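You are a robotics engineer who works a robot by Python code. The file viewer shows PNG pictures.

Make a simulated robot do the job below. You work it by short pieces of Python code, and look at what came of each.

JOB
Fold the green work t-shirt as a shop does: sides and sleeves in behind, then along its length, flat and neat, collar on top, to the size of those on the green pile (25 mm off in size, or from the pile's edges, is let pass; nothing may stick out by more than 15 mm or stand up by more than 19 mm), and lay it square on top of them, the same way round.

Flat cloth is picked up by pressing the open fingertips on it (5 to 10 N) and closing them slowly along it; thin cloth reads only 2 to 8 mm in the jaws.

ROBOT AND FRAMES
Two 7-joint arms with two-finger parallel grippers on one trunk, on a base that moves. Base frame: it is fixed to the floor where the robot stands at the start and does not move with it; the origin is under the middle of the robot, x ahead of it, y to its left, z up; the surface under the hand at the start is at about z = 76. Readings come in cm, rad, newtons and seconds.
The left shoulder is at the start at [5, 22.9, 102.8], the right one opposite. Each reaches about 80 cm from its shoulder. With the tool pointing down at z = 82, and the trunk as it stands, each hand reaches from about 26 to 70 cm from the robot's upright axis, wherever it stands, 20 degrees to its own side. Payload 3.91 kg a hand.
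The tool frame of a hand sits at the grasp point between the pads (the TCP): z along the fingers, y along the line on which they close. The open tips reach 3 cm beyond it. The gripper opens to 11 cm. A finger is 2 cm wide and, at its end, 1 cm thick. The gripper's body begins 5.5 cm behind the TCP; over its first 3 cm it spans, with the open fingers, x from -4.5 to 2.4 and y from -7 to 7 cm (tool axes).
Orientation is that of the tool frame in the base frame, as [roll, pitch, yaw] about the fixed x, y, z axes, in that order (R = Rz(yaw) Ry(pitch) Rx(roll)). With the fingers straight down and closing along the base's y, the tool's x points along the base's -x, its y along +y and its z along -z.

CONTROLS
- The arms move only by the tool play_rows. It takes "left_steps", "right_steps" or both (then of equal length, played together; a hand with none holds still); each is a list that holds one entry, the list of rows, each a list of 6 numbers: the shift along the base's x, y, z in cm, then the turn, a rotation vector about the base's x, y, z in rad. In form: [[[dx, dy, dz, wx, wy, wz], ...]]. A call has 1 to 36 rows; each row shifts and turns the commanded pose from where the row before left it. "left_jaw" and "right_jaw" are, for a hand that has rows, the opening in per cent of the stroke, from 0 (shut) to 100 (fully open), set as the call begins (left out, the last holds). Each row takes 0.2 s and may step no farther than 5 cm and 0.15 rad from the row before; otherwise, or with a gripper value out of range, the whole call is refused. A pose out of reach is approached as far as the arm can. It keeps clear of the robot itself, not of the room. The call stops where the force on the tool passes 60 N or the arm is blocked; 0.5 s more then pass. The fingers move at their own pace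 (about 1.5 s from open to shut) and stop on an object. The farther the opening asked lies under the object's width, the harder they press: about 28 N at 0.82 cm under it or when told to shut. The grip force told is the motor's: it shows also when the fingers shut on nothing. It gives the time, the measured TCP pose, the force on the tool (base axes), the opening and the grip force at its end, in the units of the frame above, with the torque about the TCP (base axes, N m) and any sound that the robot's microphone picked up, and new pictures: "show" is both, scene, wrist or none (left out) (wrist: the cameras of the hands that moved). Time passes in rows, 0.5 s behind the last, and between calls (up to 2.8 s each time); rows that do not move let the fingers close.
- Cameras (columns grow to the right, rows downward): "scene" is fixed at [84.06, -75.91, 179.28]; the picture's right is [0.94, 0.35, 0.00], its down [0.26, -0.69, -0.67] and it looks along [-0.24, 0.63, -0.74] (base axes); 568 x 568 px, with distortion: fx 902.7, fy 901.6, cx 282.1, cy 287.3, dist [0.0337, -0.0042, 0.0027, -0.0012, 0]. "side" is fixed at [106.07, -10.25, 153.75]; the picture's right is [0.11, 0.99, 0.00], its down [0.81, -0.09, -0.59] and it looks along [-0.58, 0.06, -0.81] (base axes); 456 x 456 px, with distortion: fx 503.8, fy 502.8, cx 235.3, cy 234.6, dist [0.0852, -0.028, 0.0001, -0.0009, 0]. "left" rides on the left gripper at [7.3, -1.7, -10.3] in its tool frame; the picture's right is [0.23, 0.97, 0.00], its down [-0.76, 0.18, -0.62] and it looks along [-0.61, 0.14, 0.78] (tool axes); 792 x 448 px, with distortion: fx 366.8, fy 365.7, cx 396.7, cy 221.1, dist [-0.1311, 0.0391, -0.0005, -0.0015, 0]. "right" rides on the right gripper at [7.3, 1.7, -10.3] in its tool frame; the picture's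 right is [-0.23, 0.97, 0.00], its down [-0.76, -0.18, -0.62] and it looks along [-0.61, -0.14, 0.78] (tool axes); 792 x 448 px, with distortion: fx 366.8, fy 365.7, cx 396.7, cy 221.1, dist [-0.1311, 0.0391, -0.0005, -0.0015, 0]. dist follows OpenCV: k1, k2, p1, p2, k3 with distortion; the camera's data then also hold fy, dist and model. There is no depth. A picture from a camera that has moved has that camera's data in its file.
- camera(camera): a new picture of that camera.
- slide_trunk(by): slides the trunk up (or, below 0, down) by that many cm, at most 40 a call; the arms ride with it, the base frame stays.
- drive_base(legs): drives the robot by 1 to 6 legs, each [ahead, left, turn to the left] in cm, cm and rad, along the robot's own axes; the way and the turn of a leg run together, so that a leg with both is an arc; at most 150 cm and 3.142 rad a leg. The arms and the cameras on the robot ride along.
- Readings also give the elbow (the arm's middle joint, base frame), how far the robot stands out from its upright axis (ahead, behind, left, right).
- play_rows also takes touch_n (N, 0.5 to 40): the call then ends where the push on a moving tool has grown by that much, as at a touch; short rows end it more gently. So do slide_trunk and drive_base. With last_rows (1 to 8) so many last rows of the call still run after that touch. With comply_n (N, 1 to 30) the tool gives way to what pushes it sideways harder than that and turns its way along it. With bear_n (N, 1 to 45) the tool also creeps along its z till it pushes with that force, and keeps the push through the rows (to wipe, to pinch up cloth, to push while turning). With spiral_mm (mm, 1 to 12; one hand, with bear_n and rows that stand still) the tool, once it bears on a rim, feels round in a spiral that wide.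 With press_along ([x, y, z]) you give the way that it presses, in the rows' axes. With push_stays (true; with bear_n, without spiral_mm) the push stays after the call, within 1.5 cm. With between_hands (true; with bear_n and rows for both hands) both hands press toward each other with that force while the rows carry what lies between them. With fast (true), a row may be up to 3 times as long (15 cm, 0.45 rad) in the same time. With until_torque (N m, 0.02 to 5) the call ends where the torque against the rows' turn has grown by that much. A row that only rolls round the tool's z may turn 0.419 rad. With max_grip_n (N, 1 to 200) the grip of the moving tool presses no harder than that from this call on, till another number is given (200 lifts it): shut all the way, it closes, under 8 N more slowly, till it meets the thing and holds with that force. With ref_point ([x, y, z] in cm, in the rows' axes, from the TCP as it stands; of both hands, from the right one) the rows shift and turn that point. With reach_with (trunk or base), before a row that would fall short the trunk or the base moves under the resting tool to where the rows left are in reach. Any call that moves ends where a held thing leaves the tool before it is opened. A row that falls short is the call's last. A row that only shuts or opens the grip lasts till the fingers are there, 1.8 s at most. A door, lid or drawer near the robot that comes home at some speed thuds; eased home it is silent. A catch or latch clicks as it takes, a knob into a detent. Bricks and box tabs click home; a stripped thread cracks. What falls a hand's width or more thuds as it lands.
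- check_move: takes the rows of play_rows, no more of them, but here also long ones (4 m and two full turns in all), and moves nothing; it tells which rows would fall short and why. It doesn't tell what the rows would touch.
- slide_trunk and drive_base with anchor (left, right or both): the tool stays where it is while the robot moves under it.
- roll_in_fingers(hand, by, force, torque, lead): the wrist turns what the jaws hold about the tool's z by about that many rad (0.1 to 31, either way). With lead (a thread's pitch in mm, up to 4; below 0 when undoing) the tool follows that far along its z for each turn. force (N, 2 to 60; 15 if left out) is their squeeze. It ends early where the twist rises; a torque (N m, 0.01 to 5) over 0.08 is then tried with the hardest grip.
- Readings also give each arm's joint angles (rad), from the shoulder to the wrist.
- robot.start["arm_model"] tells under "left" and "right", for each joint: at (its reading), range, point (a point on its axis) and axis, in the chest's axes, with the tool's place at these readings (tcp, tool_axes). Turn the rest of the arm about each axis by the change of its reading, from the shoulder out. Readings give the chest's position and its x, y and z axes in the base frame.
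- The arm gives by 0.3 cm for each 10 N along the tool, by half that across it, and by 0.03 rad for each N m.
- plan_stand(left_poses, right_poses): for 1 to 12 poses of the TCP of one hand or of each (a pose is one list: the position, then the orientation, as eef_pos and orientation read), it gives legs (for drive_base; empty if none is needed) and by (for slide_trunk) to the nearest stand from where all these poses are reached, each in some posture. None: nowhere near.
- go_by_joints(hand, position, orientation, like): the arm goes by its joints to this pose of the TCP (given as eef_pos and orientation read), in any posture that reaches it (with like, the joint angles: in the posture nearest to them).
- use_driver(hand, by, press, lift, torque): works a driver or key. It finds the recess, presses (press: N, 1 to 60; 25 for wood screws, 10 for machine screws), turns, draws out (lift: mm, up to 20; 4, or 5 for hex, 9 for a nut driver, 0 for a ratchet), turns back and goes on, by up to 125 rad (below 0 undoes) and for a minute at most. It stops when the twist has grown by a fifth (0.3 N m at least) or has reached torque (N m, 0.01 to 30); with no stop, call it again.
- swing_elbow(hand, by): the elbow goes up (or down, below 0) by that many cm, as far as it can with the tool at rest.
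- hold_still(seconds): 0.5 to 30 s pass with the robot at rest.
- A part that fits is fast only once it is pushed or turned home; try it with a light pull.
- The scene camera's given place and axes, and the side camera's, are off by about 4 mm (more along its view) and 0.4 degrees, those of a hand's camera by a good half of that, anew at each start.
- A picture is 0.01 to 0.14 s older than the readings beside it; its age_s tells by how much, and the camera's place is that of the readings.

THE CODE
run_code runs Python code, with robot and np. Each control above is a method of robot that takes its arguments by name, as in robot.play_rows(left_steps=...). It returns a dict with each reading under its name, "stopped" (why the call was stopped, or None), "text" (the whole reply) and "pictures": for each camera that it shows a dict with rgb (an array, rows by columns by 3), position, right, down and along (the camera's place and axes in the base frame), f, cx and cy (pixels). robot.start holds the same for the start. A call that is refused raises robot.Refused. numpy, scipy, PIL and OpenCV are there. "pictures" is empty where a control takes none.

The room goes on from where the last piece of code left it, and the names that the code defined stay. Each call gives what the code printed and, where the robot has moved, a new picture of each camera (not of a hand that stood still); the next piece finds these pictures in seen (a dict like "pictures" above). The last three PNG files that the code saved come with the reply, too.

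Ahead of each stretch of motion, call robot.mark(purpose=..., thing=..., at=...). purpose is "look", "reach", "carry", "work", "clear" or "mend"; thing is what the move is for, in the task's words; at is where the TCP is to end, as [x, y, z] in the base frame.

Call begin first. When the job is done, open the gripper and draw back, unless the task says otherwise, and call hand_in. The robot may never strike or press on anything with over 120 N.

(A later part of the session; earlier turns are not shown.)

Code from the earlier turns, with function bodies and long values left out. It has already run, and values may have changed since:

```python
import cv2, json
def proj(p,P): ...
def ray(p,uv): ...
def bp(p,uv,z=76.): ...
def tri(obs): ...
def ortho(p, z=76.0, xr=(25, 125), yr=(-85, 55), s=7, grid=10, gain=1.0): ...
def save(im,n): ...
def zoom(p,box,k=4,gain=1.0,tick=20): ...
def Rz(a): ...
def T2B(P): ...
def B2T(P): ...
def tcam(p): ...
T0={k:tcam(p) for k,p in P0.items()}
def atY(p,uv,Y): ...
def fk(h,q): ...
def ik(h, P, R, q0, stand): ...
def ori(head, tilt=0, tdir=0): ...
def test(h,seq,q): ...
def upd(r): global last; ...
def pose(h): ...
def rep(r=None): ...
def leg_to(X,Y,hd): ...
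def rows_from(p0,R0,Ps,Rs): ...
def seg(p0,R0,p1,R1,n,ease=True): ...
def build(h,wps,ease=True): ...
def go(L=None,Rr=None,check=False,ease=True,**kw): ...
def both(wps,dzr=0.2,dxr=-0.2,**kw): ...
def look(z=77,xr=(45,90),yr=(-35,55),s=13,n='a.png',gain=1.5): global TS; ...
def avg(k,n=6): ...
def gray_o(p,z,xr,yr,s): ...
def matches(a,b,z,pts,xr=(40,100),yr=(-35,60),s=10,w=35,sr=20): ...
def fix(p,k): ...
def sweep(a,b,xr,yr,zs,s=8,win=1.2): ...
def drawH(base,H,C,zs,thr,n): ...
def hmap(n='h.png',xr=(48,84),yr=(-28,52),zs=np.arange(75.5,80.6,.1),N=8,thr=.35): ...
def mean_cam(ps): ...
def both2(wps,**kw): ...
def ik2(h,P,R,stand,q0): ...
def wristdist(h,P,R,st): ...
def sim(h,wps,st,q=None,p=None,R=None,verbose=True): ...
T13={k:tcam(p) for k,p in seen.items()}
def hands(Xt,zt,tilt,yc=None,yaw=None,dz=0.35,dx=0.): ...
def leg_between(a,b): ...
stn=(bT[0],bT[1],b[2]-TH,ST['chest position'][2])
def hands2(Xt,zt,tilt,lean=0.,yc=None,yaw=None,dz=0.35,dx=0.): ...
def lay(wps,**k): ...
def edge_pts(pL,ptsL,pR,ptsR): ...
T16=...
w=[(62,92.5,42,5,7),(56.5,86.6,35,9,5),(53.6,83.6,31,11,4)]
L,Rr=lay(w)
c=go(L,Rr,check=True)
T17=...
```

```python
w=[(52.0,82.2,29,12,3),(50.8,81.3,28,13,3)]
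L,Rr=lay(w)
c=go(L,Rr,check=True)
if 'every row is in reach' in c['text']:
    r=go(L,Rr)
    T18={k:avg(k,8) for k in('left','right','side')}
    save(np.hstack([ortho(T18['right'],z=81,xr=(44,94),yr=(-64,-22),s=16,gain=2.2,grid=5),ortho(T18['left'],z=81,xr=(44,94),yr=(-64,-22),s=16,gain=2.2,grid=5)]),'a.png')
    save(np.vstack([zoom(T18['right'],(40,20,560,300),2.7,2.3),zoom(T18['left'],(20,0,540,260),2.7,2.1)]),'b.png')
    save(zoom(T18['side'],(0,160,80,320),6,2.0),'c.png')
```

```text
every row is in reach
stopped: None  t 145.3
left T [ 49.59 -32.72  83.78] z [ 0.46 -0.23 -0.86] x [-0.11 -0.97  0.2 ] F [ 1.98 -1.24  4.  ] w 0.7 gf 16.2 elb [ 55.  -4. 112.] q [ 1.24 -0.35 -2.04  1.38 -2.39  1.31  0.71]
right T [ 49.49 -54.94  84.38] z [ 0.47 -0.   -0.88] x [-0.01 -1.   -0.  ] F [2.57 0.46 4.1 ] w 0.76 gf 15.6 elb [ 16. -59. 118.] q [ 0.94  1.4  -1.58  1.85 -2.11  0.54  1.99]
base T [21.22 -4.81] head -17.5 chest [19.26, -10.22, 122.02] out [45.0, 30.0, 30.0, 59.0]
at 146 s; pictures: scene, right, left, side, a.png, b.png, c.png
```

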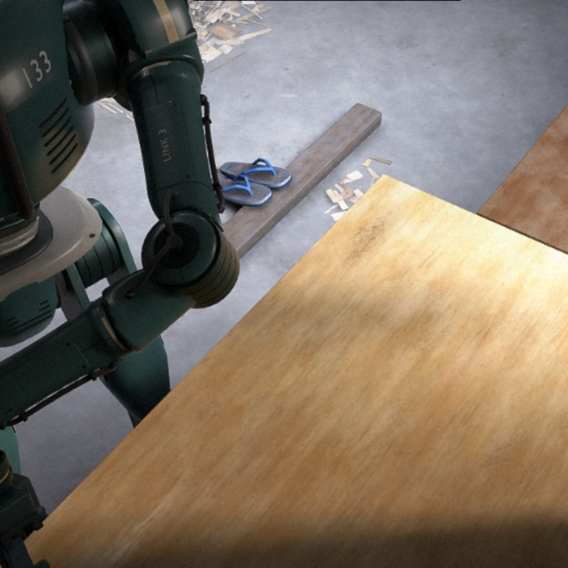

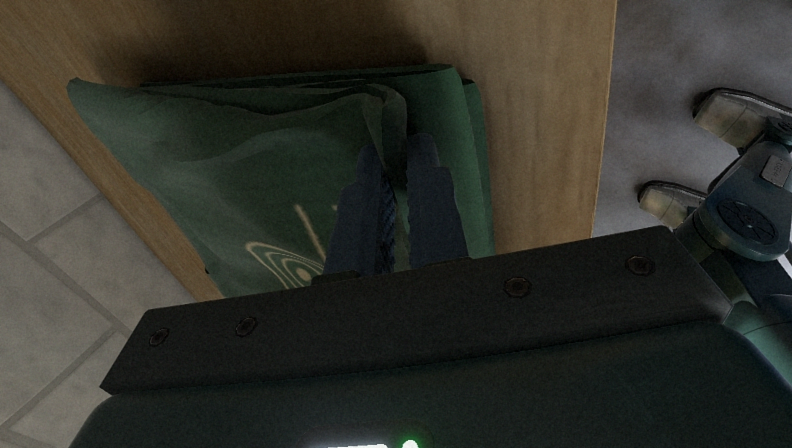

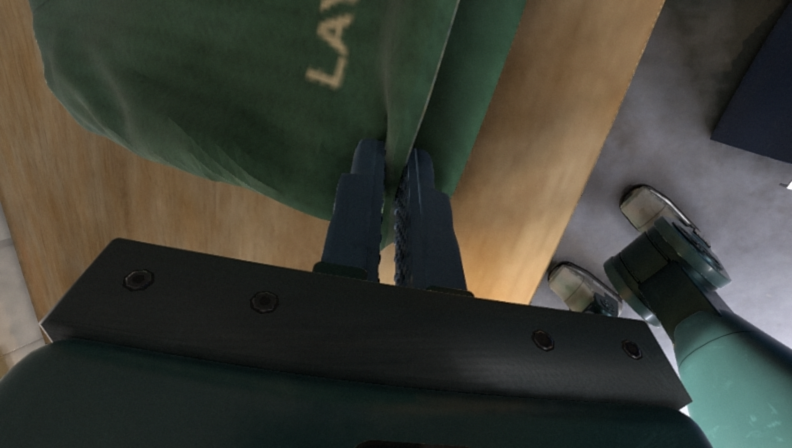

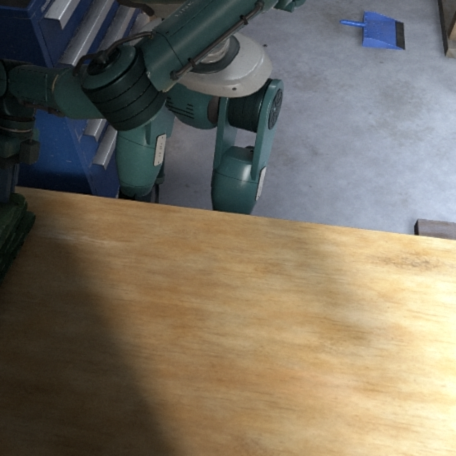

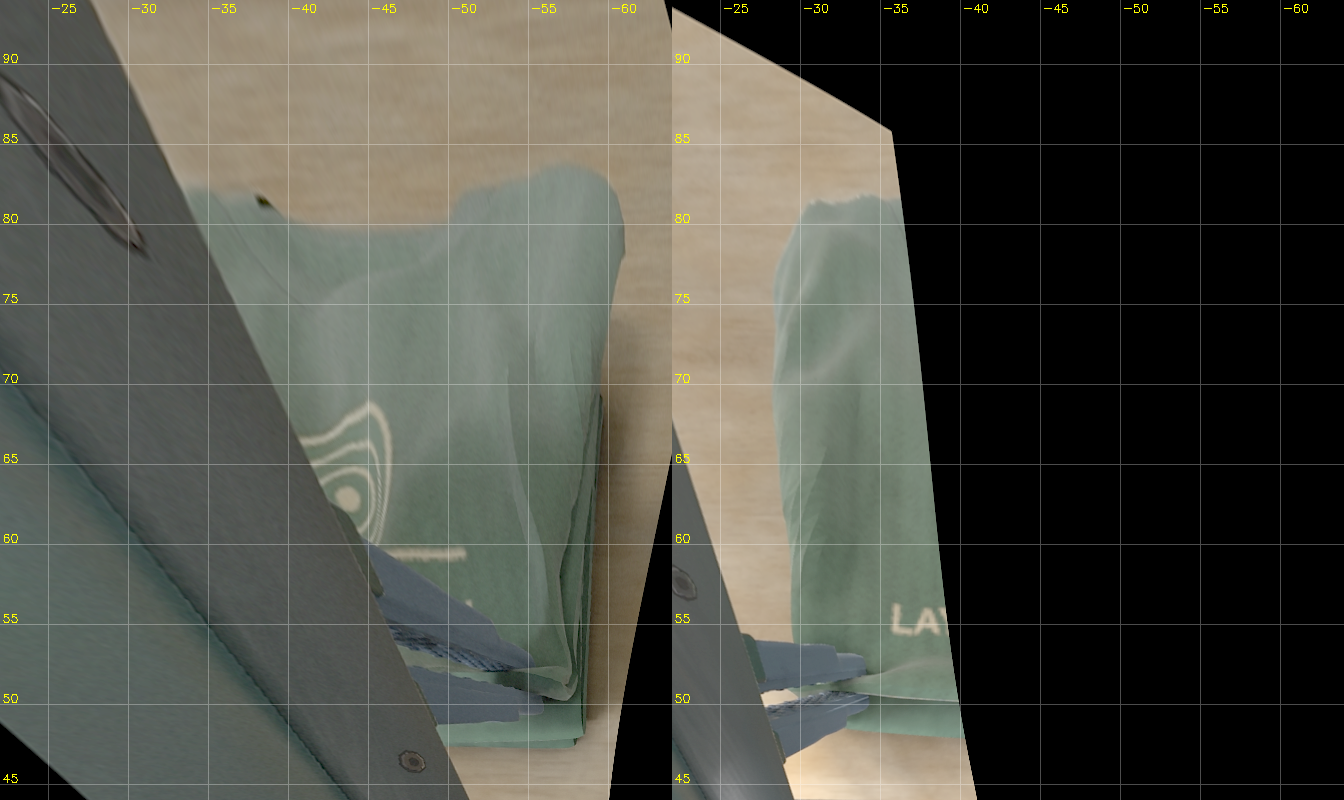

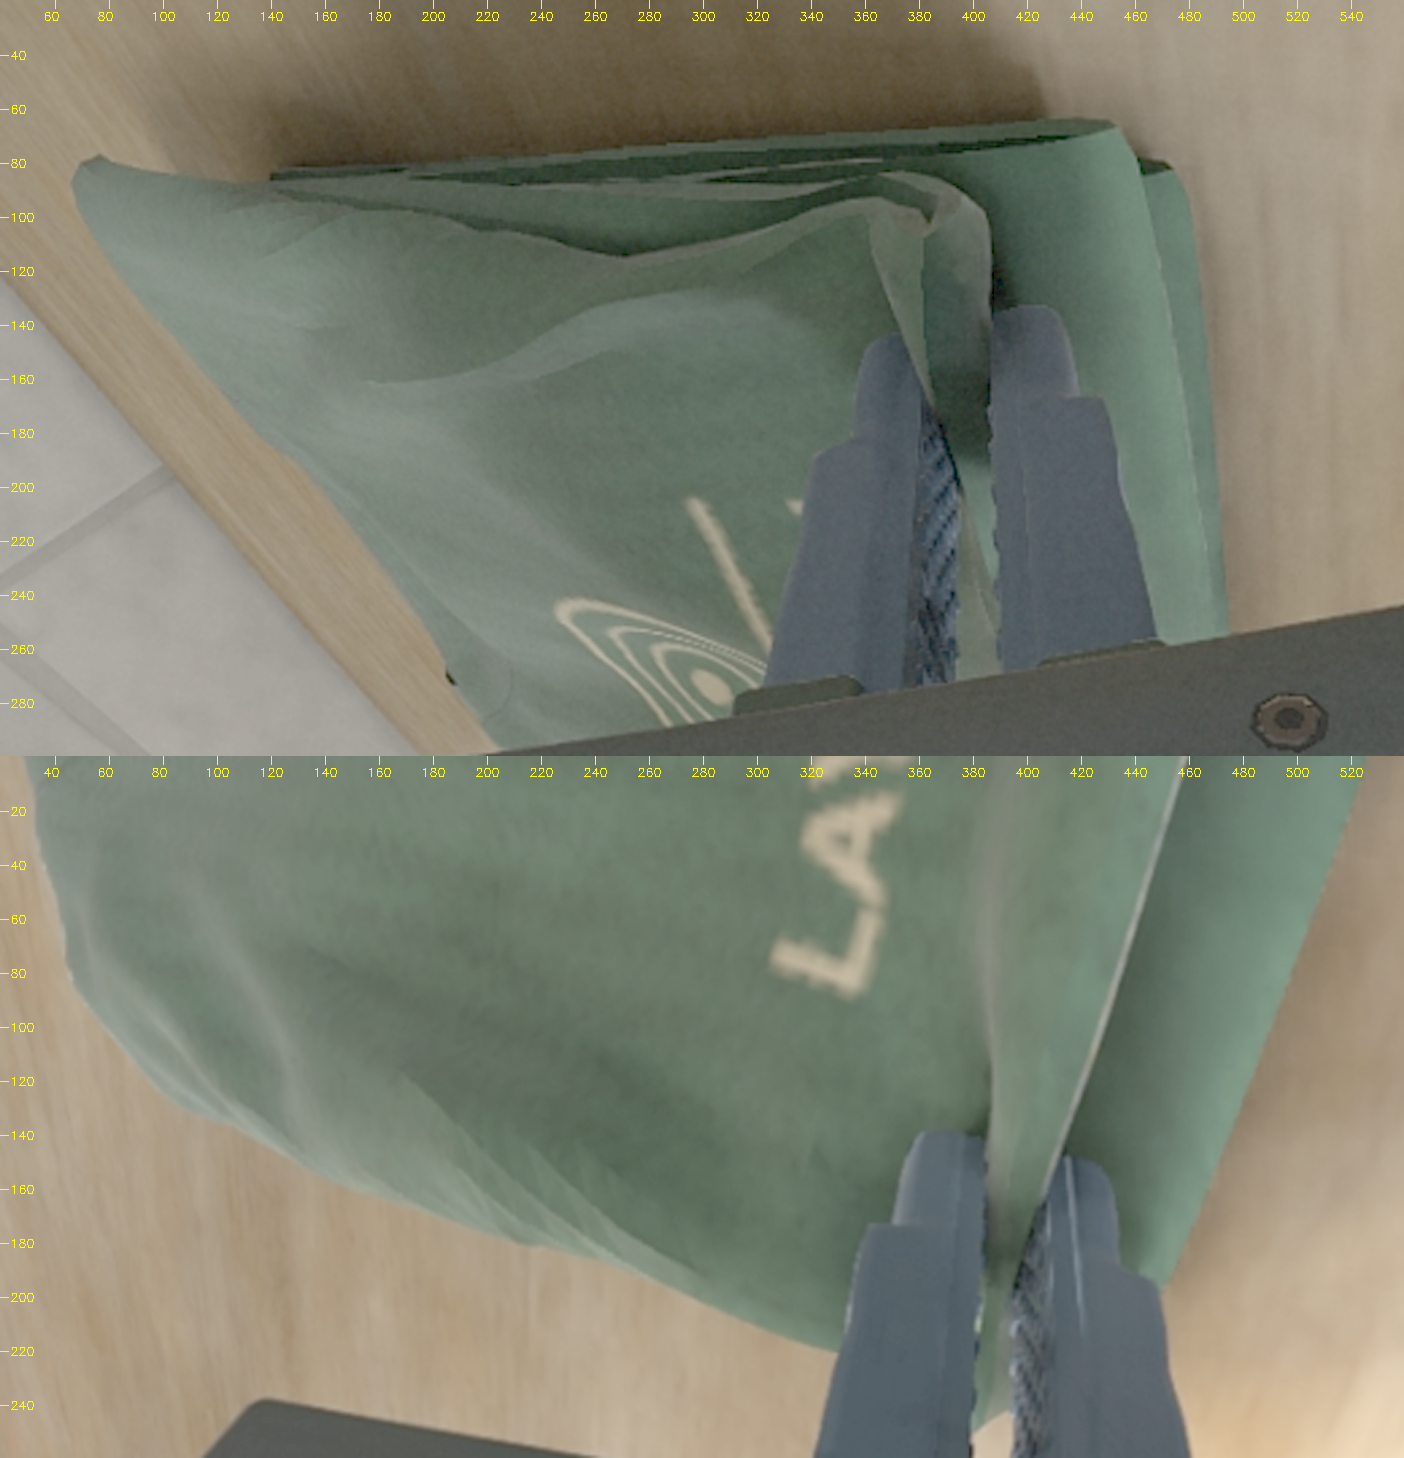

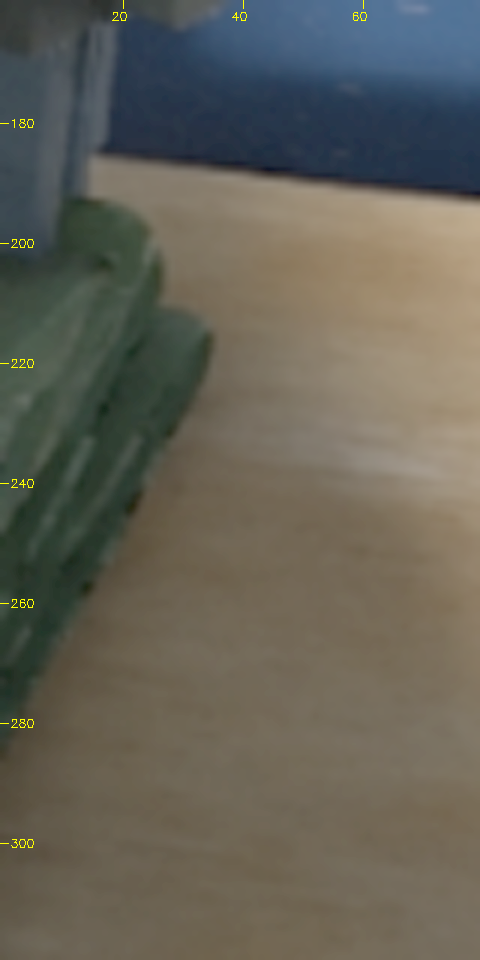

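```python
pl,Rl=pose('left');pr,Rr_=pose('right')
robot.mark(purpose='clear',thing='green work t-shirt',at=T2B([62,-55,110]).tolist())
L=[(pl+[0,0,.5],Rl,3),(pl+[0,0,.6]-4.5*Rl[:,2],Rl,4),(np.array([50,-27,97.]),ori(-115,15,-30),6),(np.array([52,-22,113.]),ori(-195,0),11)]
Rr=[(pr+[0,0,.4],Rr_,3),(pr+[0,0,.5]-4.5*Rr_[:,2],Rr_,4),(np.array([53,-55,97.]),ori(-90,15),6),(np.array([62,-55,110.]),ori(-90,0),11)]
sim('left',L,stn);sim('right',Rr,stn)
c=go(L,Rr,check=True)
```

```text
left [ 49.59 -32.72  84.28] err 0.0 [ 1.25 -0.35 -2.03  1.39 -2.38  1.32  0.71] elb [ 55.  -4. 112.]
left [ 47.51 -31.69  88.24] err 0.0 [ 1.32 -0.34 -1.96  1.54 -2.34  1.43  0.75] elb [ 56.  -4. 114.]
left [ 50. -27.  97.] err 0.0 [ 1.51 -0.1  -1.73  1.73 -1.92  1.45  0.19] elb [ 60.   1. 120.]
left [ 52. -22. 113.] err 0.0 [ 1.73  0.05 -1.41  1.7  -1.39  1.72 -1.42] elb [ 62.   6. 127.]
right [ 49.49 -54.94  84.78] err 0.0 [ 0.95  1.4  -1.57  1.85 -2.08  0.55  1.96] elb [ 15. -59. 118.]
right [ 47.36 -54.93  88.85] err 0.0 [ 0.99  1.53 -1.54  1.98 -2.01  0.61  1.91] elb [ 12. -58. 120.]
right [ 53. -55.  97.] err 0.0 [ 1.24  1.33 -1.39  1.84 -1.74  1.19  1.79] elb [ 19. -59. 119.]
right [ 62. -55. 110.] err 0.0 [ 1.58  0.87 -1.35  1.29 -1.63  1.79  1.67] elb [ 33. -56. 123.]
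every row is in reach
at 146 s; pictures: scene, side
```

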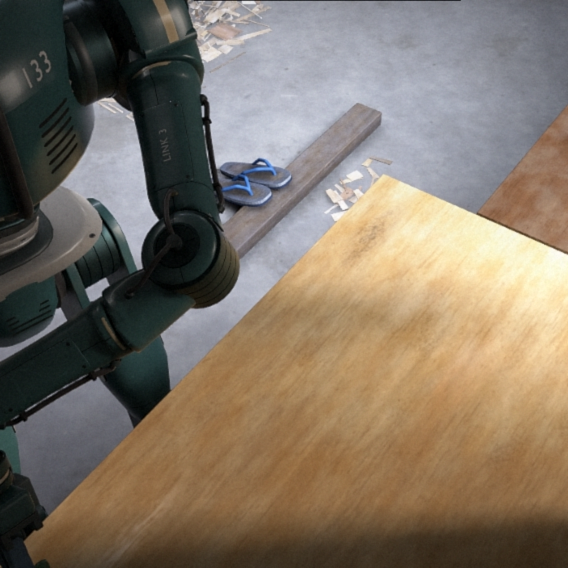

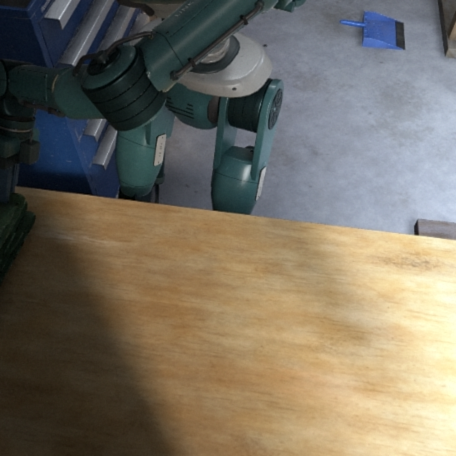

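```python
r=go(L[:2],Rr[:2],left_jaw=26,right_jaw=26)
robot.mark(purpose='look',thing='green work t-shirt on the pile',at=T2B([62,-55,110]).tolist())
r=go([(np.array([50,-26,101.]),ori(-135,10,-30),8)],[(np.array([55,-56,104.]),ori(-90,8),8)],left_jaw=100,right_jaw=100,ease=False)
V1=avg('right',16)
r=go([(np.array([52,-22,113.]),ori(-195,0),9)],[(np.array([64,-55,110.]),ori(-90,0),9)])
V2=avg('right',16);VL=avg('left',16)
save(np.hstack([ortho(v,z=82,xr=(44,92),yr=(-66,-22),s=12,gain=2.0,grid=5) for v in(V1,V2,VL)]),'a.png')
save(zoom(V2,(150,0,650,300),3,2.2),'b.png')
save(zoom(VL,(150,0,650,300),3,2.2),'c.png')
```

```text
stopped: None  t 147.4
left T [ 47.46 -31.68  88.21] z [ 0.45 -0.22 -0.86] x [-0.11 -0.97  0.2 ] F [-0.31 -0.39  1.  ] w 2.8 gf 0.1 elb [ 56.  -4. 114.] q [ 1.32 -0.33 -1.96  1.55 -2.33  1.42  0.75]
right T [ 47.19 -54.92  88.63] z [ 0.47 -0.01 -0.88] x [-0.01 -1.    0.  ] F [-0.02 -0.32  0.1 ] w 2.88 gf 0.1 elb [ 12. -59. 120.] q [ 0.97  1.53 -1.53  1.99 -2.04  0.61  1.94]
base T [21.22 -4.81] head -17.7 chest [19.25, -10.27, 122.0] out [43.0, 30.0, 30.0, 60.0]
stopped: None  t 149.5
left T [ 50.01 -25.89 100.99] z [ 0.15 -0.09 -0.98] x [-0.71 -0.71 -0.04] F [-0.24 -0.27  0.3 ] w 11.0 gf 0.0 elb [ 61.   2. 123.] q [ 1.61 -0.06 -1.68  1.76 -1.73  1.46 -0.22]
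right T [ 55.04 -56.   104.03] z [ 0.14  0.   -0.99] x [-0.01 -1.   -0.  ] F [ 0.13 -0.48  0.6 ] w 11.0 gf 0.0 elb [ 23. -59. 120.] q [ 1.4   1.21 -1.32  1.7  -1.64  1.53  1.75]
base T [21.21 -4.8 ] head -17.7 chest [19.26, -10.26, 122.0] out [55.0, 30.0, 30.0, 57.0]
stopped: None  t 151.8
left T [ 51.97 -22.01 113.05] z [ 0.01 -0.   -1.  ] x [-0.97  0.26 -0.01] F [-0.37  0.21  0.1 ] w 11.0 gf 0.1 elb [ 62.   6. 128.] q [ 1.75  0.06 -1.43  1.71 -1.38  1.7  -1.42]
right T [ 63.98 -54.99 109.97] z [ 0. -0. -1.] x [ 0. -1.  0.] F [ 0.37 -0.21  0.1 ] w 11.0 gf 0.1 elb [ 35. -55. 122.] q [ 1.57  0.81 -1.33  1.2  -1.66  1.79  1.65]
base T [21.22 -4.81] head -17.7 chest [19.25, -10.25, 122.0] out [63.0, 30.0, 30.0, 50.0]
at 152 s; pictures: scene, right, left, side, a.png, b.png, c.png
```

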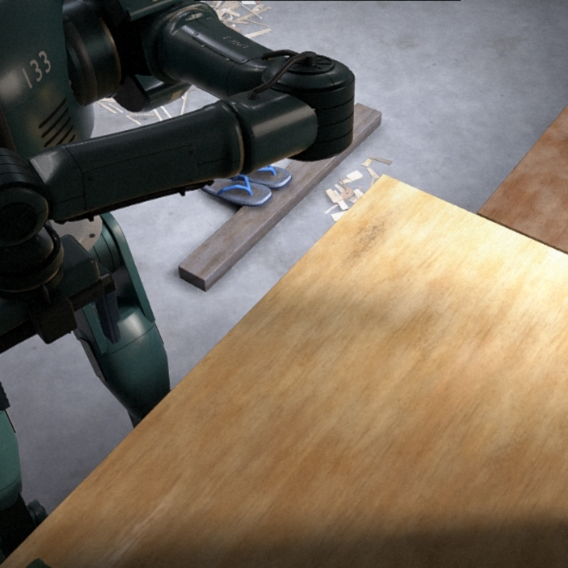

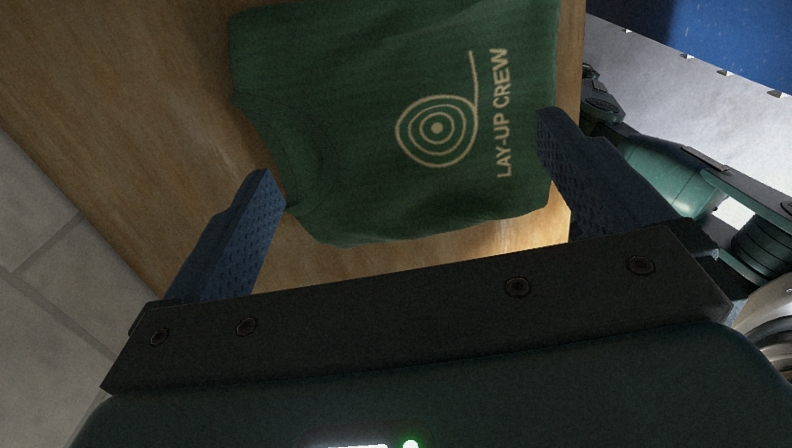

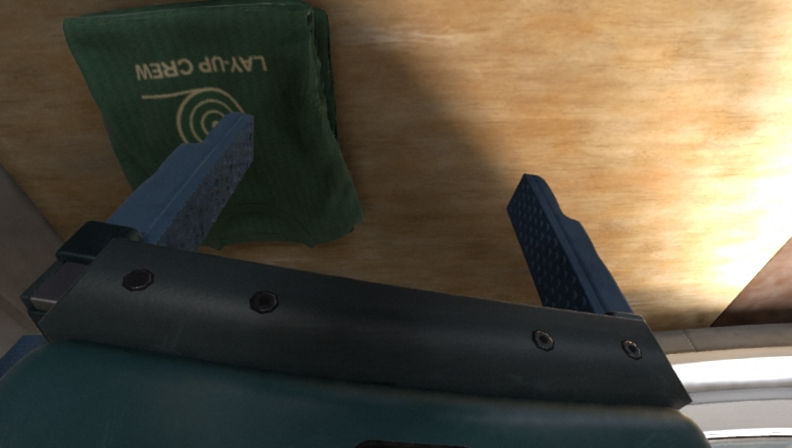

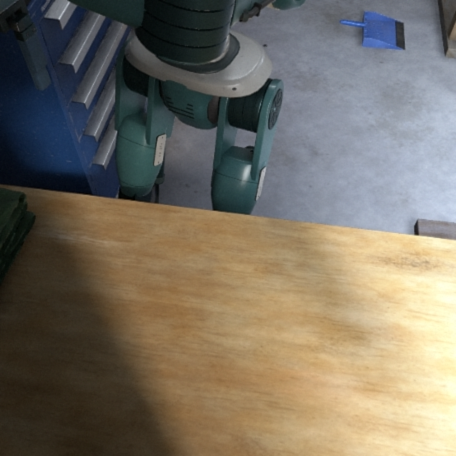

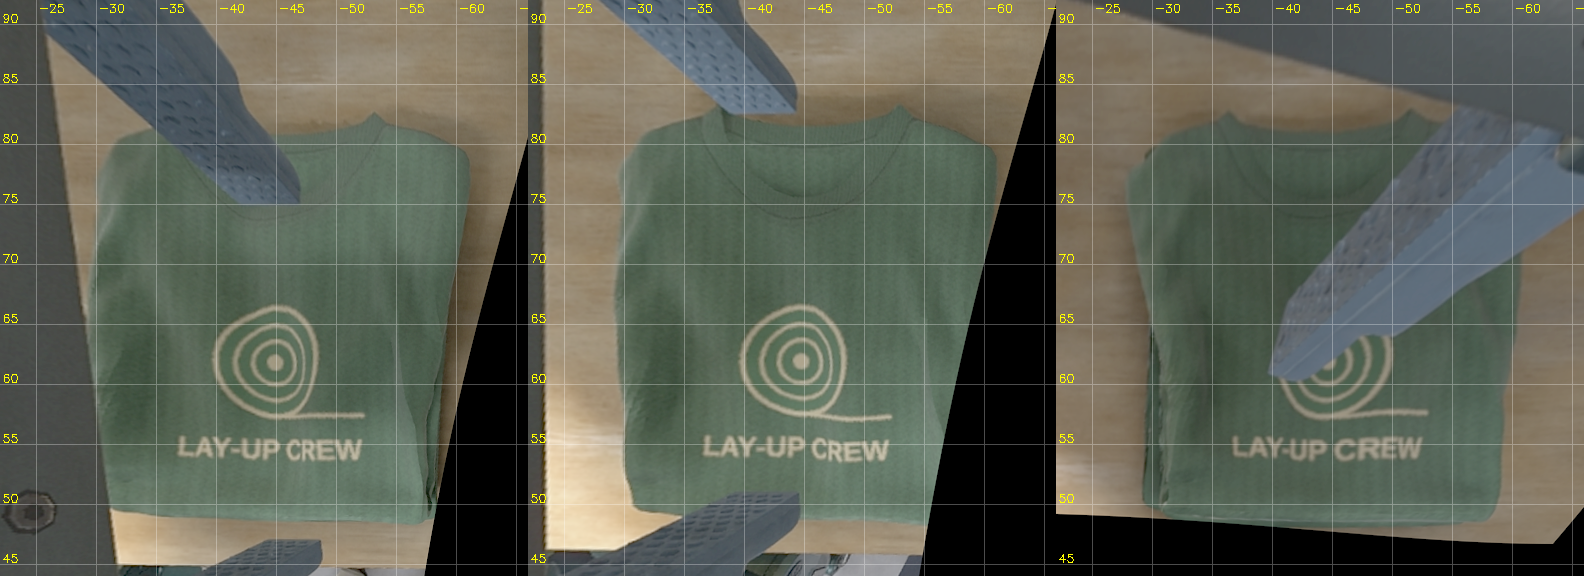

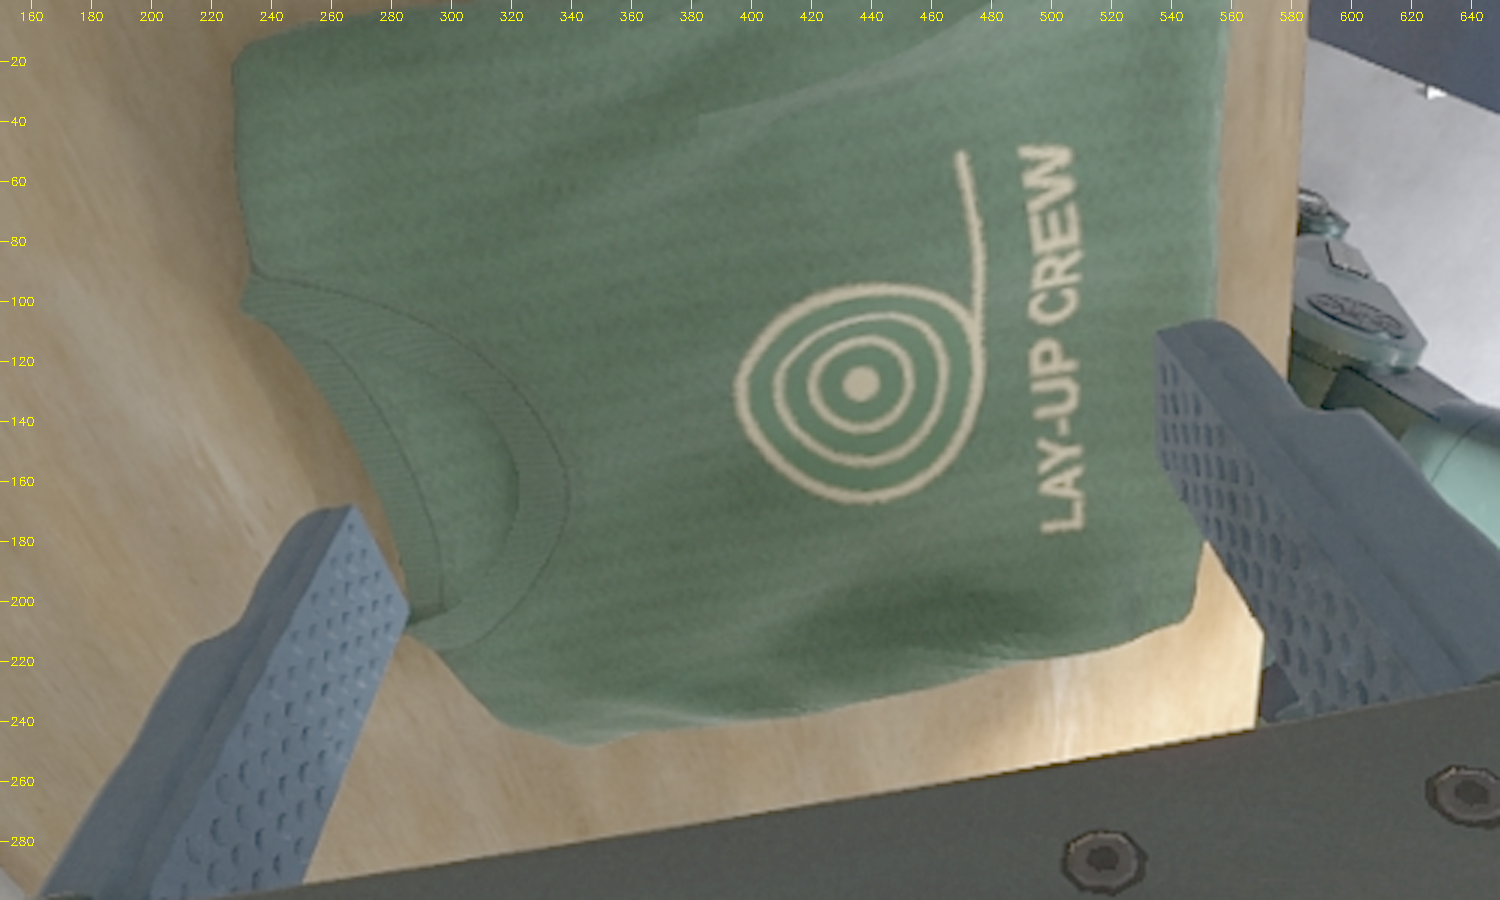

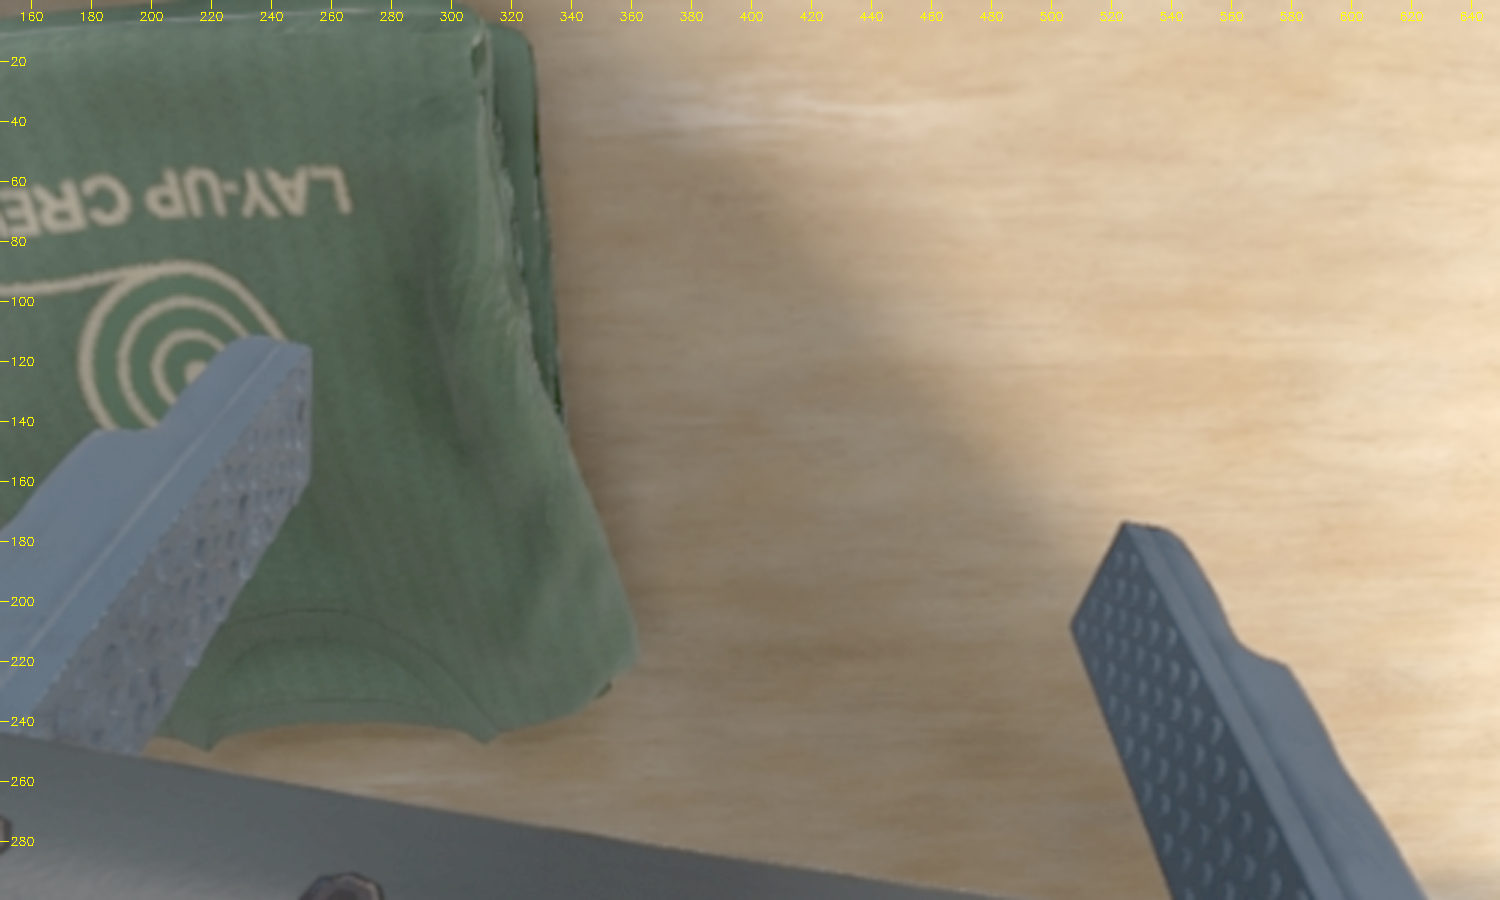

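```python
def fingermask(p):
    m=np.zeros(p['rgb'].shape[:2],np.uint8)
    return m
zs=np.arange(75,86.1,.1);xr=(44,90);yr=(-66,-22)
Ha,Ca=sweep(V1,V2,xr,yr,zs,s=10,win=1.0)
Hb,Cb=sweep(V2,VL,xr,yr,zs,s=8,win=1.2)
base=ortho(V2,z=82,xr=xr,yr=yr,s=14,gain=2.0,grid=5)
def colH(H,C,thr,lo,hi,shape):
    col=cv2.applyColorMap(np.clip((H-lo)/(hi-lo)*255,0,255).astype(np.uint8),cv2.COLORMAP_TURBO)[...,::-1].copy();col[C<thr]=0
    return cv2.resize(col,(shape[1],shape[0]),interpolation=cv2.INTER_NEAREST)
def panel(base,maps,lo,hi,n,thr=.3):
    im=np.hstack([base]+[colH(H,C,thr,lo,hi,base.shape) for H,C in maps])
    bar=cv2.applyColorMap(np.tile(np.linspace(0,255,im.shape[1]).astype(np.uint8),(25,1)),cv2.COLORMAP_TURBO)[...,::-1].copy()
    for z in np.arange(lo,hi,.5): cv2.putText(bar,'|%.1f'%z,(int((z-lo)/(hi-lo)*im.shape[1]),18),0,.45,(255,255,255),1)
    save(np.vstack([im,bar]),n)
panel(base,[(Ha,Ca),(Hb,Cb)],78,85,'a.png')
Ys=list(range(-26,-64,-2));print('   ',Ys)
for X in range(88,45,-3):
    print(X,' '.join('%5.1f'%Ha[int((90-X)*10),int((-22-Y)*10)] if Ca[int((90-X)*10),int((-22-Y)*10)]>.3 else '  -- ' for Y in Ys))
```

```text
[-26, -28, -30, -32, -34, -36, -38, -40, -42, -44, -46, -48, -50, -52, -54, -56, -58, -60, -62]
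88  75.9   --    --    --    --    --    --    --    --   75.9  76.0  76.1  76.2  76.4  76.2  76.2  76.2  76.2  76.3
85   --    --    --    --    --    --    --    --    --    --    --   76.8  80.4  84.6  84.3   --    --   84.2   -- 
82   --    --   80.7  80.8   --    --    --    --   81.2  81.4  81.7  82.0  80.7  80.7  80.9  80.7  81.3  85.9   -- 
79   --    --   81.0  81.4  81.4  81.3  81.2   --    --    --   80.6  80.8  81.1  81.4  81.6  81.8  82.0  81.8   -- 
76   --    --   81.2  81.8  81.8  81.3  81.3  81.5   --    --    --   81.6  81.8  81.8  82.0  82.0  82.4  82.8   -- 
73   --    --   81.7  81.8  81.7  81.5  81.3  81.1  81.2  81.8  82.0  82.2  82.1  82.1  82.0  82.2  82.6  83.0  83.7
70   --   80.6  81.5  81.5  81.7  82.0  81.6  81.1  81.0  81.5  82.2  82.4  82.1  82.1  82.2  82.4  81.6  81.6  83.4
67  79.2  80.9  81.7  82.3  81.7  81.7  81.9  76.7  81.3  81.5  82.0  82.4  82.2  82.2  82.7  82.9  77.8  79.8   -- 
64   --    --    --   79.7  81.3  80.5  81.6  81.7  81.4  81.5  81.9  82.6  82.5  82.7  82.9  83.4  75.6  77.1   -- 
61  77.3   --    --   80.8  81.8  80.7  81.1  81.6  81.7  81.6  81.5  81.9  82.9  83.0  82.8  82.5  77.3   --    -- 
58  77.3   --   80.3  80.9  82.0  81.3  81.2  81.6  81.9  81.4  81.6  82.3  82.8  82.5  82.3  77.3   --    --    -- 
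55   --    --    --   81.7  82.4  81.3  81.4  81.3  81.0  81.0  81.5  82.3  82.4  82.0  82.1  82.0   --    --    -- 
52   --    --    --   81.6  82.1  81.6  81.3  81.5  81.2  81.0  81.3  82.0  82.2  82.2  82.2   --    --    --    -- 
49   --    --    --   81.6  82.1   --    --    --    --    --   82.1  82.6  82.7  82.5  82.5   --    --    --    -- 
46   --    --    --    --    --    --    --   81.6  82.2  75.5   --   76.7  76.8  76.8   --    --    --    --    --
at 152 s; pictures: a.png
```

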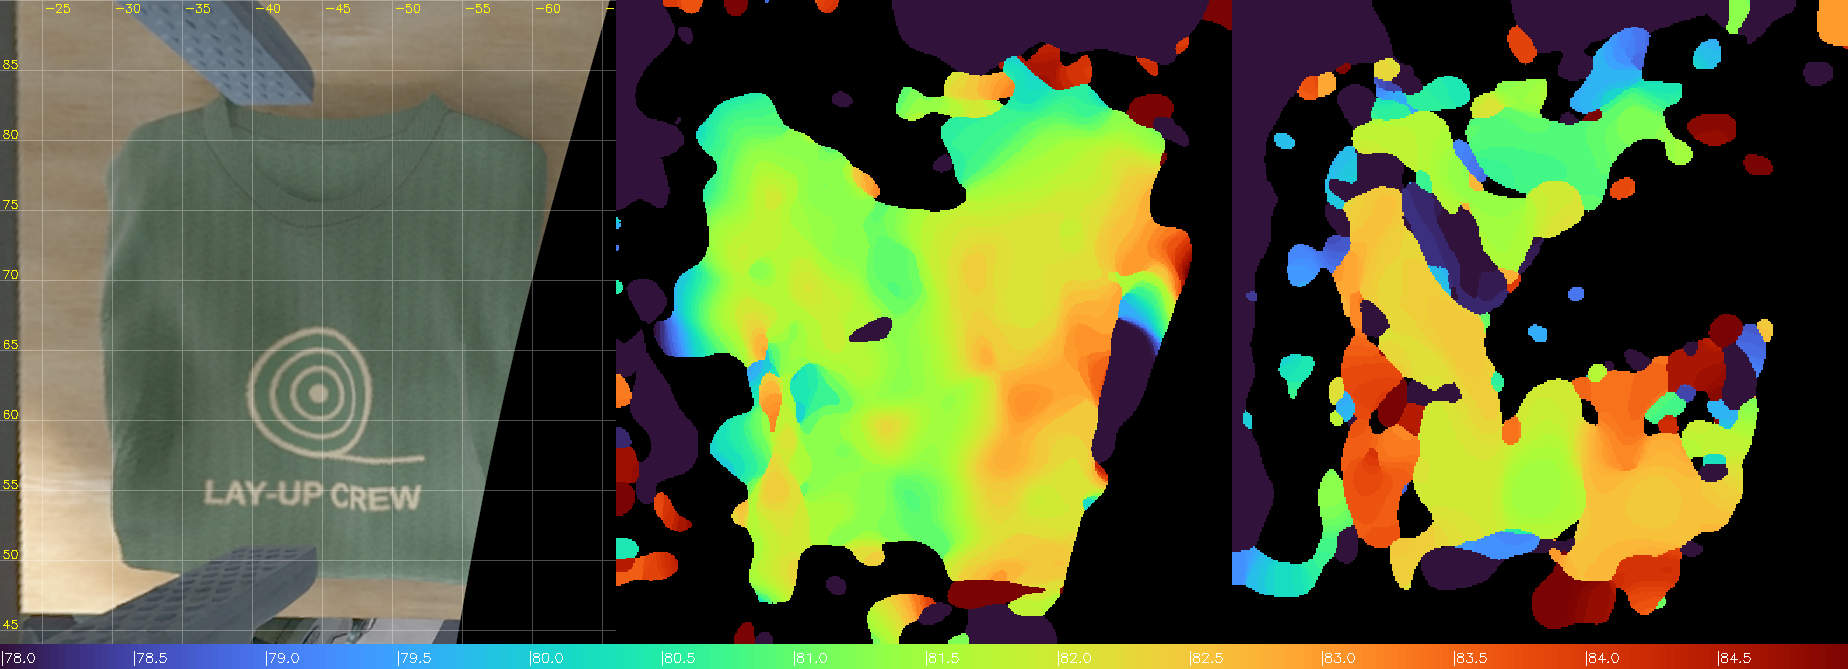

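```python
def onplane(p,uv,P0_,n):
    d=ray(p,uv);t=((np.array(P0_)-p['position'])@n)/(d@n);return p['position']+d*t[:,None]
sd=T0['side']
for nm,tip,lat,pts in(('t123',np.array([91.5,-1.31,116.9]),np.array([-.29,.957,0]),[(73,318),(76,335),(100,365),(120,390),(135,413),(143,430),(159,452)]),('t115',np.array([89.8,14.8,116.9]),np.array([-.43,.903,0]),[(276,320),(284,350),(290,400),(295,452)])):
    n=np.array([lat[1],-lat[0],0])
    for off in(0,1.5,3):
        X=onplane(sd,pts,tip+off*n,n)-tip
        print(nm,off,[(round(float(x@lat),1),round(float(x[2]),1)) for x in X])
print('T13 right cam, collar half end',[bp(T13['right'],[(376,4),(360,20)],z).round(1).tolist() for z in(84,86)],T13['right']['position'])
import shutil,os,importlib.util
print([ (m,importlib.util.find_spec(m) is not None) for m in('numba','cffi')],[shutil.which(c) for c in('gcc','cc','g++','clang')],os.cpu_count())
save(zoom(T13['right'],(300,0,520,200),5,1.6),'a.png')
```

```text
t123 0 [(4.2, 3.2), (3.7, 0.4), (4.2, -5.9), (4.7, -12.6), (5.0, -20.1), (4.9, -26.8), (5.5, -37.9)]
t123 1.5 [(4.9, 5.9), (4.5, 3.4), (4.9, -2.4), (5.4, -8.5), (5.7, -15.5), (5.6, -21.6), (6.2, -31.8)]
t123 3 [(5.7, 8.7), (5.3, 6.4), (5.7, 1.1), (6.1, -4.5), (6.4, -10.8), (6.3, -16.4), (6.8, -25.7)]
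t115 0 [(2.8, 3.6), (4.0, -2.6), (5.8, -16.9), (9.0, -43.3)]
t115 1.5 [(2.1, 7.0), (3.1, 1.4), (4.7, -11.4), (7.6, -35.2)]
t115 3 [(1.3, 10.3), (2.2, 5.4), (3.7, -6.0), (6.2, -27.1)]
T13 right cam, collar half end [[[76.5, 11.0, 84.0], [75.4, 13.2, 84.0]], [[76.7, 10.8, 86.0], [75.7, 12.9, 86.0]]] [ 81.37   7.58 128.94]
[('numba', False), ('cffi', False)] [None, None, None, None] 2
at 152 s; pictures: a.png
```

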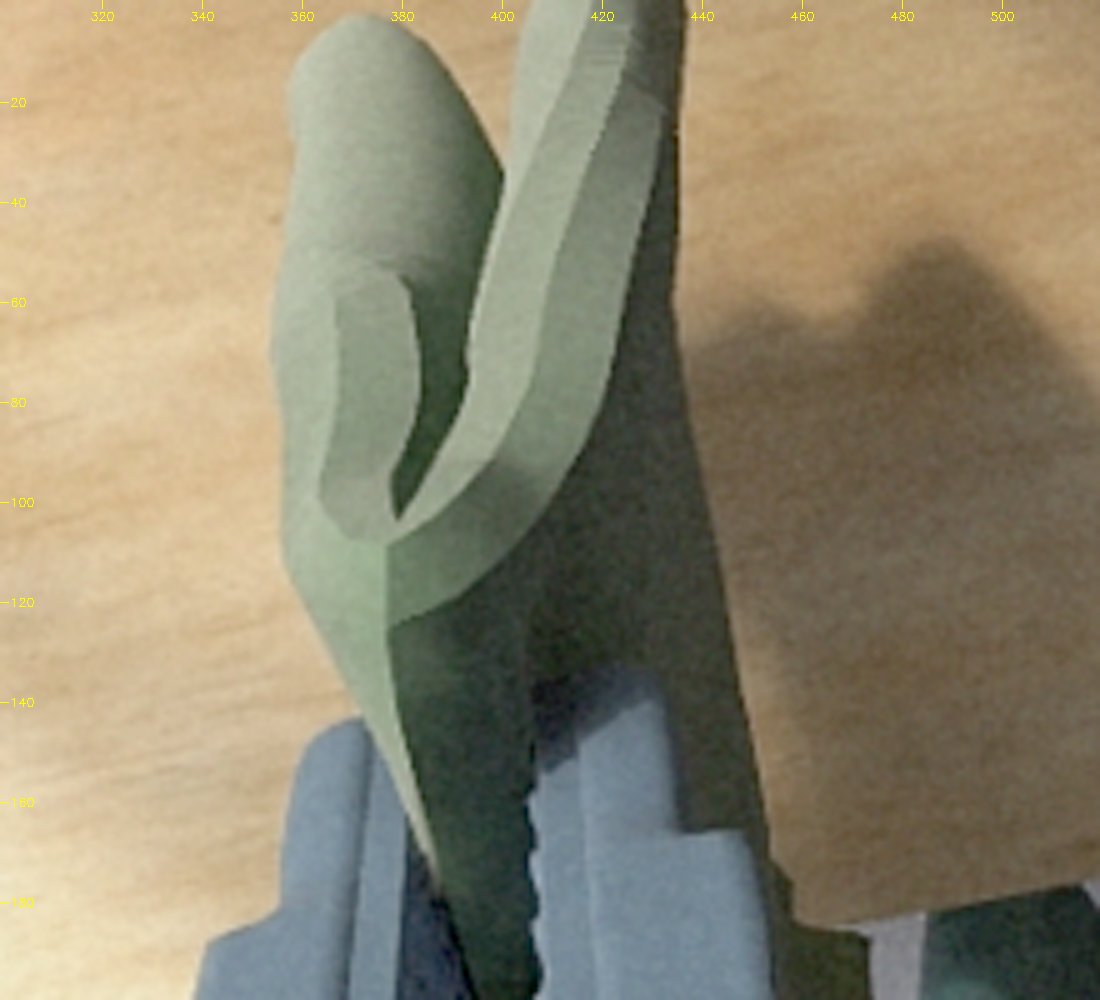

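```python
robot.mark(purpose='mend',thing='green work t-shirt',at=T2B([64.5,-35.5,83]).tolist())
L=[((52,0,110),ori(-150),9),((54,20,104),ori(-75),9)]
Rr=[((64.5,-45,100),ori(-45),9),((64.5,-35.5,88.5),ori(0),9)]
sim('left',L,stn);sim('right',Rr,stn)
c=go(L,Rr,check=True)
if 'every row is in reach' in c['text']:
    r=go(L,Rr,right_jaw=60,left_jaw=40)
    W1=avg('right',8)
    save(ortho(W1,z=81.7,xr=(46,76),yr=(-55,-20),s=20,gain=2.0,grid=5),'a.png')
```

```text
left [ 52.   0. 110.] err 0.0 [ 1.74  0.8  -1.43  2.41 -1.3   1.65 -0.68] elb [ 61.  29. 126.]
left [ 54.  20. 104.] err 2.8 [-0.7   1.37  0.82  2.46 -1.54  1.77 -0.24] elb [ 40.  45. 118.]
right [ 64.5 -45.  100. ] err 0.0 [ 1.4   0.74 -1.4   1.44 -1.7   1.61  1.16] elb [ 36. -54. 118.]
right [ 64.5 -35.5  88.5] err 0.0 [ 1.24  0.57 -1.54  1.45 -1.83  1.4   0.59] elb [ 39. -50. 113.]
left hand would fall short: row 12, 13, 14, 15, 16, 17 (row 12: joint 4 at its end (1 is at the shoulder); short by 0.9 cm and 0.052 rad; the last pose is in reach with the trunk moved by -5.0 cm; with reach_with the robot looks for a place from which the rows are in reach)
at 152 s; pictures: scene, side
```

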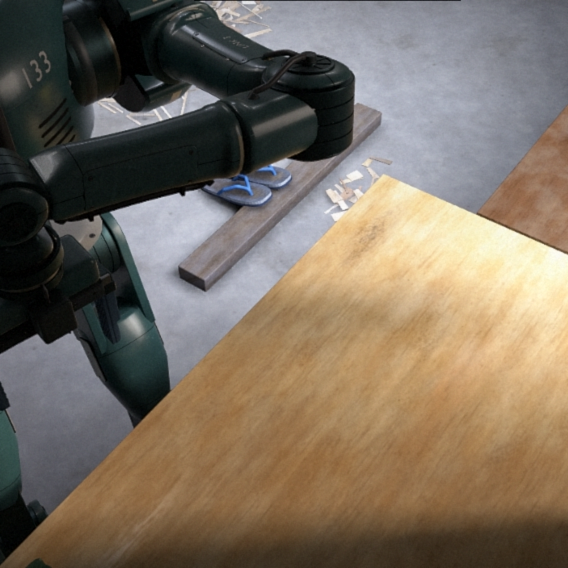

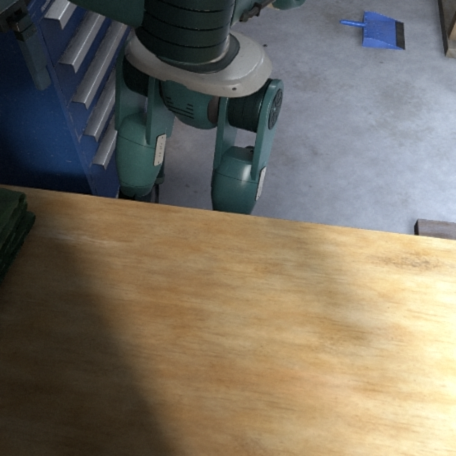

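```python
rep()
robot.mark(purpose='mend',thing='green work t-shirt',at=T2B([64.5,-35.5,83]).tolist())
L=[((64,-3,109),ori(-135),9),((74,16,101),ori(-70),9)]
Rr=[((64.5,-45,100),ori(-45),9),((64.5,-35.5,88.5),ori(0),9)]
sim('left',L,stn)
c=go(L,Rr,check=True)
if 'every row is in reach' in c['text']:
    r=go(L,Rr,right_jaw=60,left_jaw=40)
    W1=avg('right',8)
    save(ortho(W1,z=81.7,xr=(46,76),yr=(-55,-20),s=20,gain=2.0,grid=5),'a.png')
```

```text
left T [ 51.97 -22.01 113.05] z [ 0.01 -0.   -1.  ] x [-0.97  0.26 -0.01] F [-0.37  0.21  0.1 ] w 11.0 gf 0.1 elb [ 62.   6. 128.] q [ 1.75  0.06 -1.43  1.71 -1.38  1.7  -1.42]
right T [ 63.98 -54.99 109.97] z [ 0. -0. -1.] x [ 0. -1.  0.] F [ 0.37 -0.21  0.1 ] w 11.0 gf 0.1 elb [ 35. -55. 122.] q [ 1.57  0.81 -1.33  1.2  -1.66  1.79  1.65]
base T [21.22 -4.81] head -17.7 chest [19.25, -10.25, 122.0] out [63.0, 30.0, 30.0, 50.0]
left [ 64.  -3. 109.] err 0.0 [ 1.7   0.74 -1.52  1.99 -1.43  1.66 -0.8 ] elb [ 62.  27. 125.]
left [ 74.  16. 101.] err 0.0 [ 1.56  1.2  -1.62  1.8  -1.59  1.51 -0.32] elb [ 54.  38. 122.]
every row is in reach
stopped: None  t 155.9
left T [ 74.07  16.01 100.93] z [-0.01 -0.   -1.  ] x [ 0.35 -0.94  0.  ] F [-0.12  0.07  0.  ] w 4.36 gf 0.1 elb [ 54.  38. 122.] q [ 1.56  1.2  -1.62  1.78 -1.58  1.51 -0.32]
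right T [ 64.56 -35.53  88.39] z [-0.  0. -1.] x [ 1.    0.01 -0.  ] F [ 0.   -0.41  0.4 ] w 6.6 gf 0.3 elb [ 39. -50. 113.] q [ 1.25  0.57 -1.55  1.45 -1.83  1.39  0.59]
base T [21.22 -4.81] head -17.7 chest [19.25, -10.26, 121.94] out [60.0, 30.0, 57.0, 44.0]
at 156 s; pictures: scene, right, left, side, a.png
```

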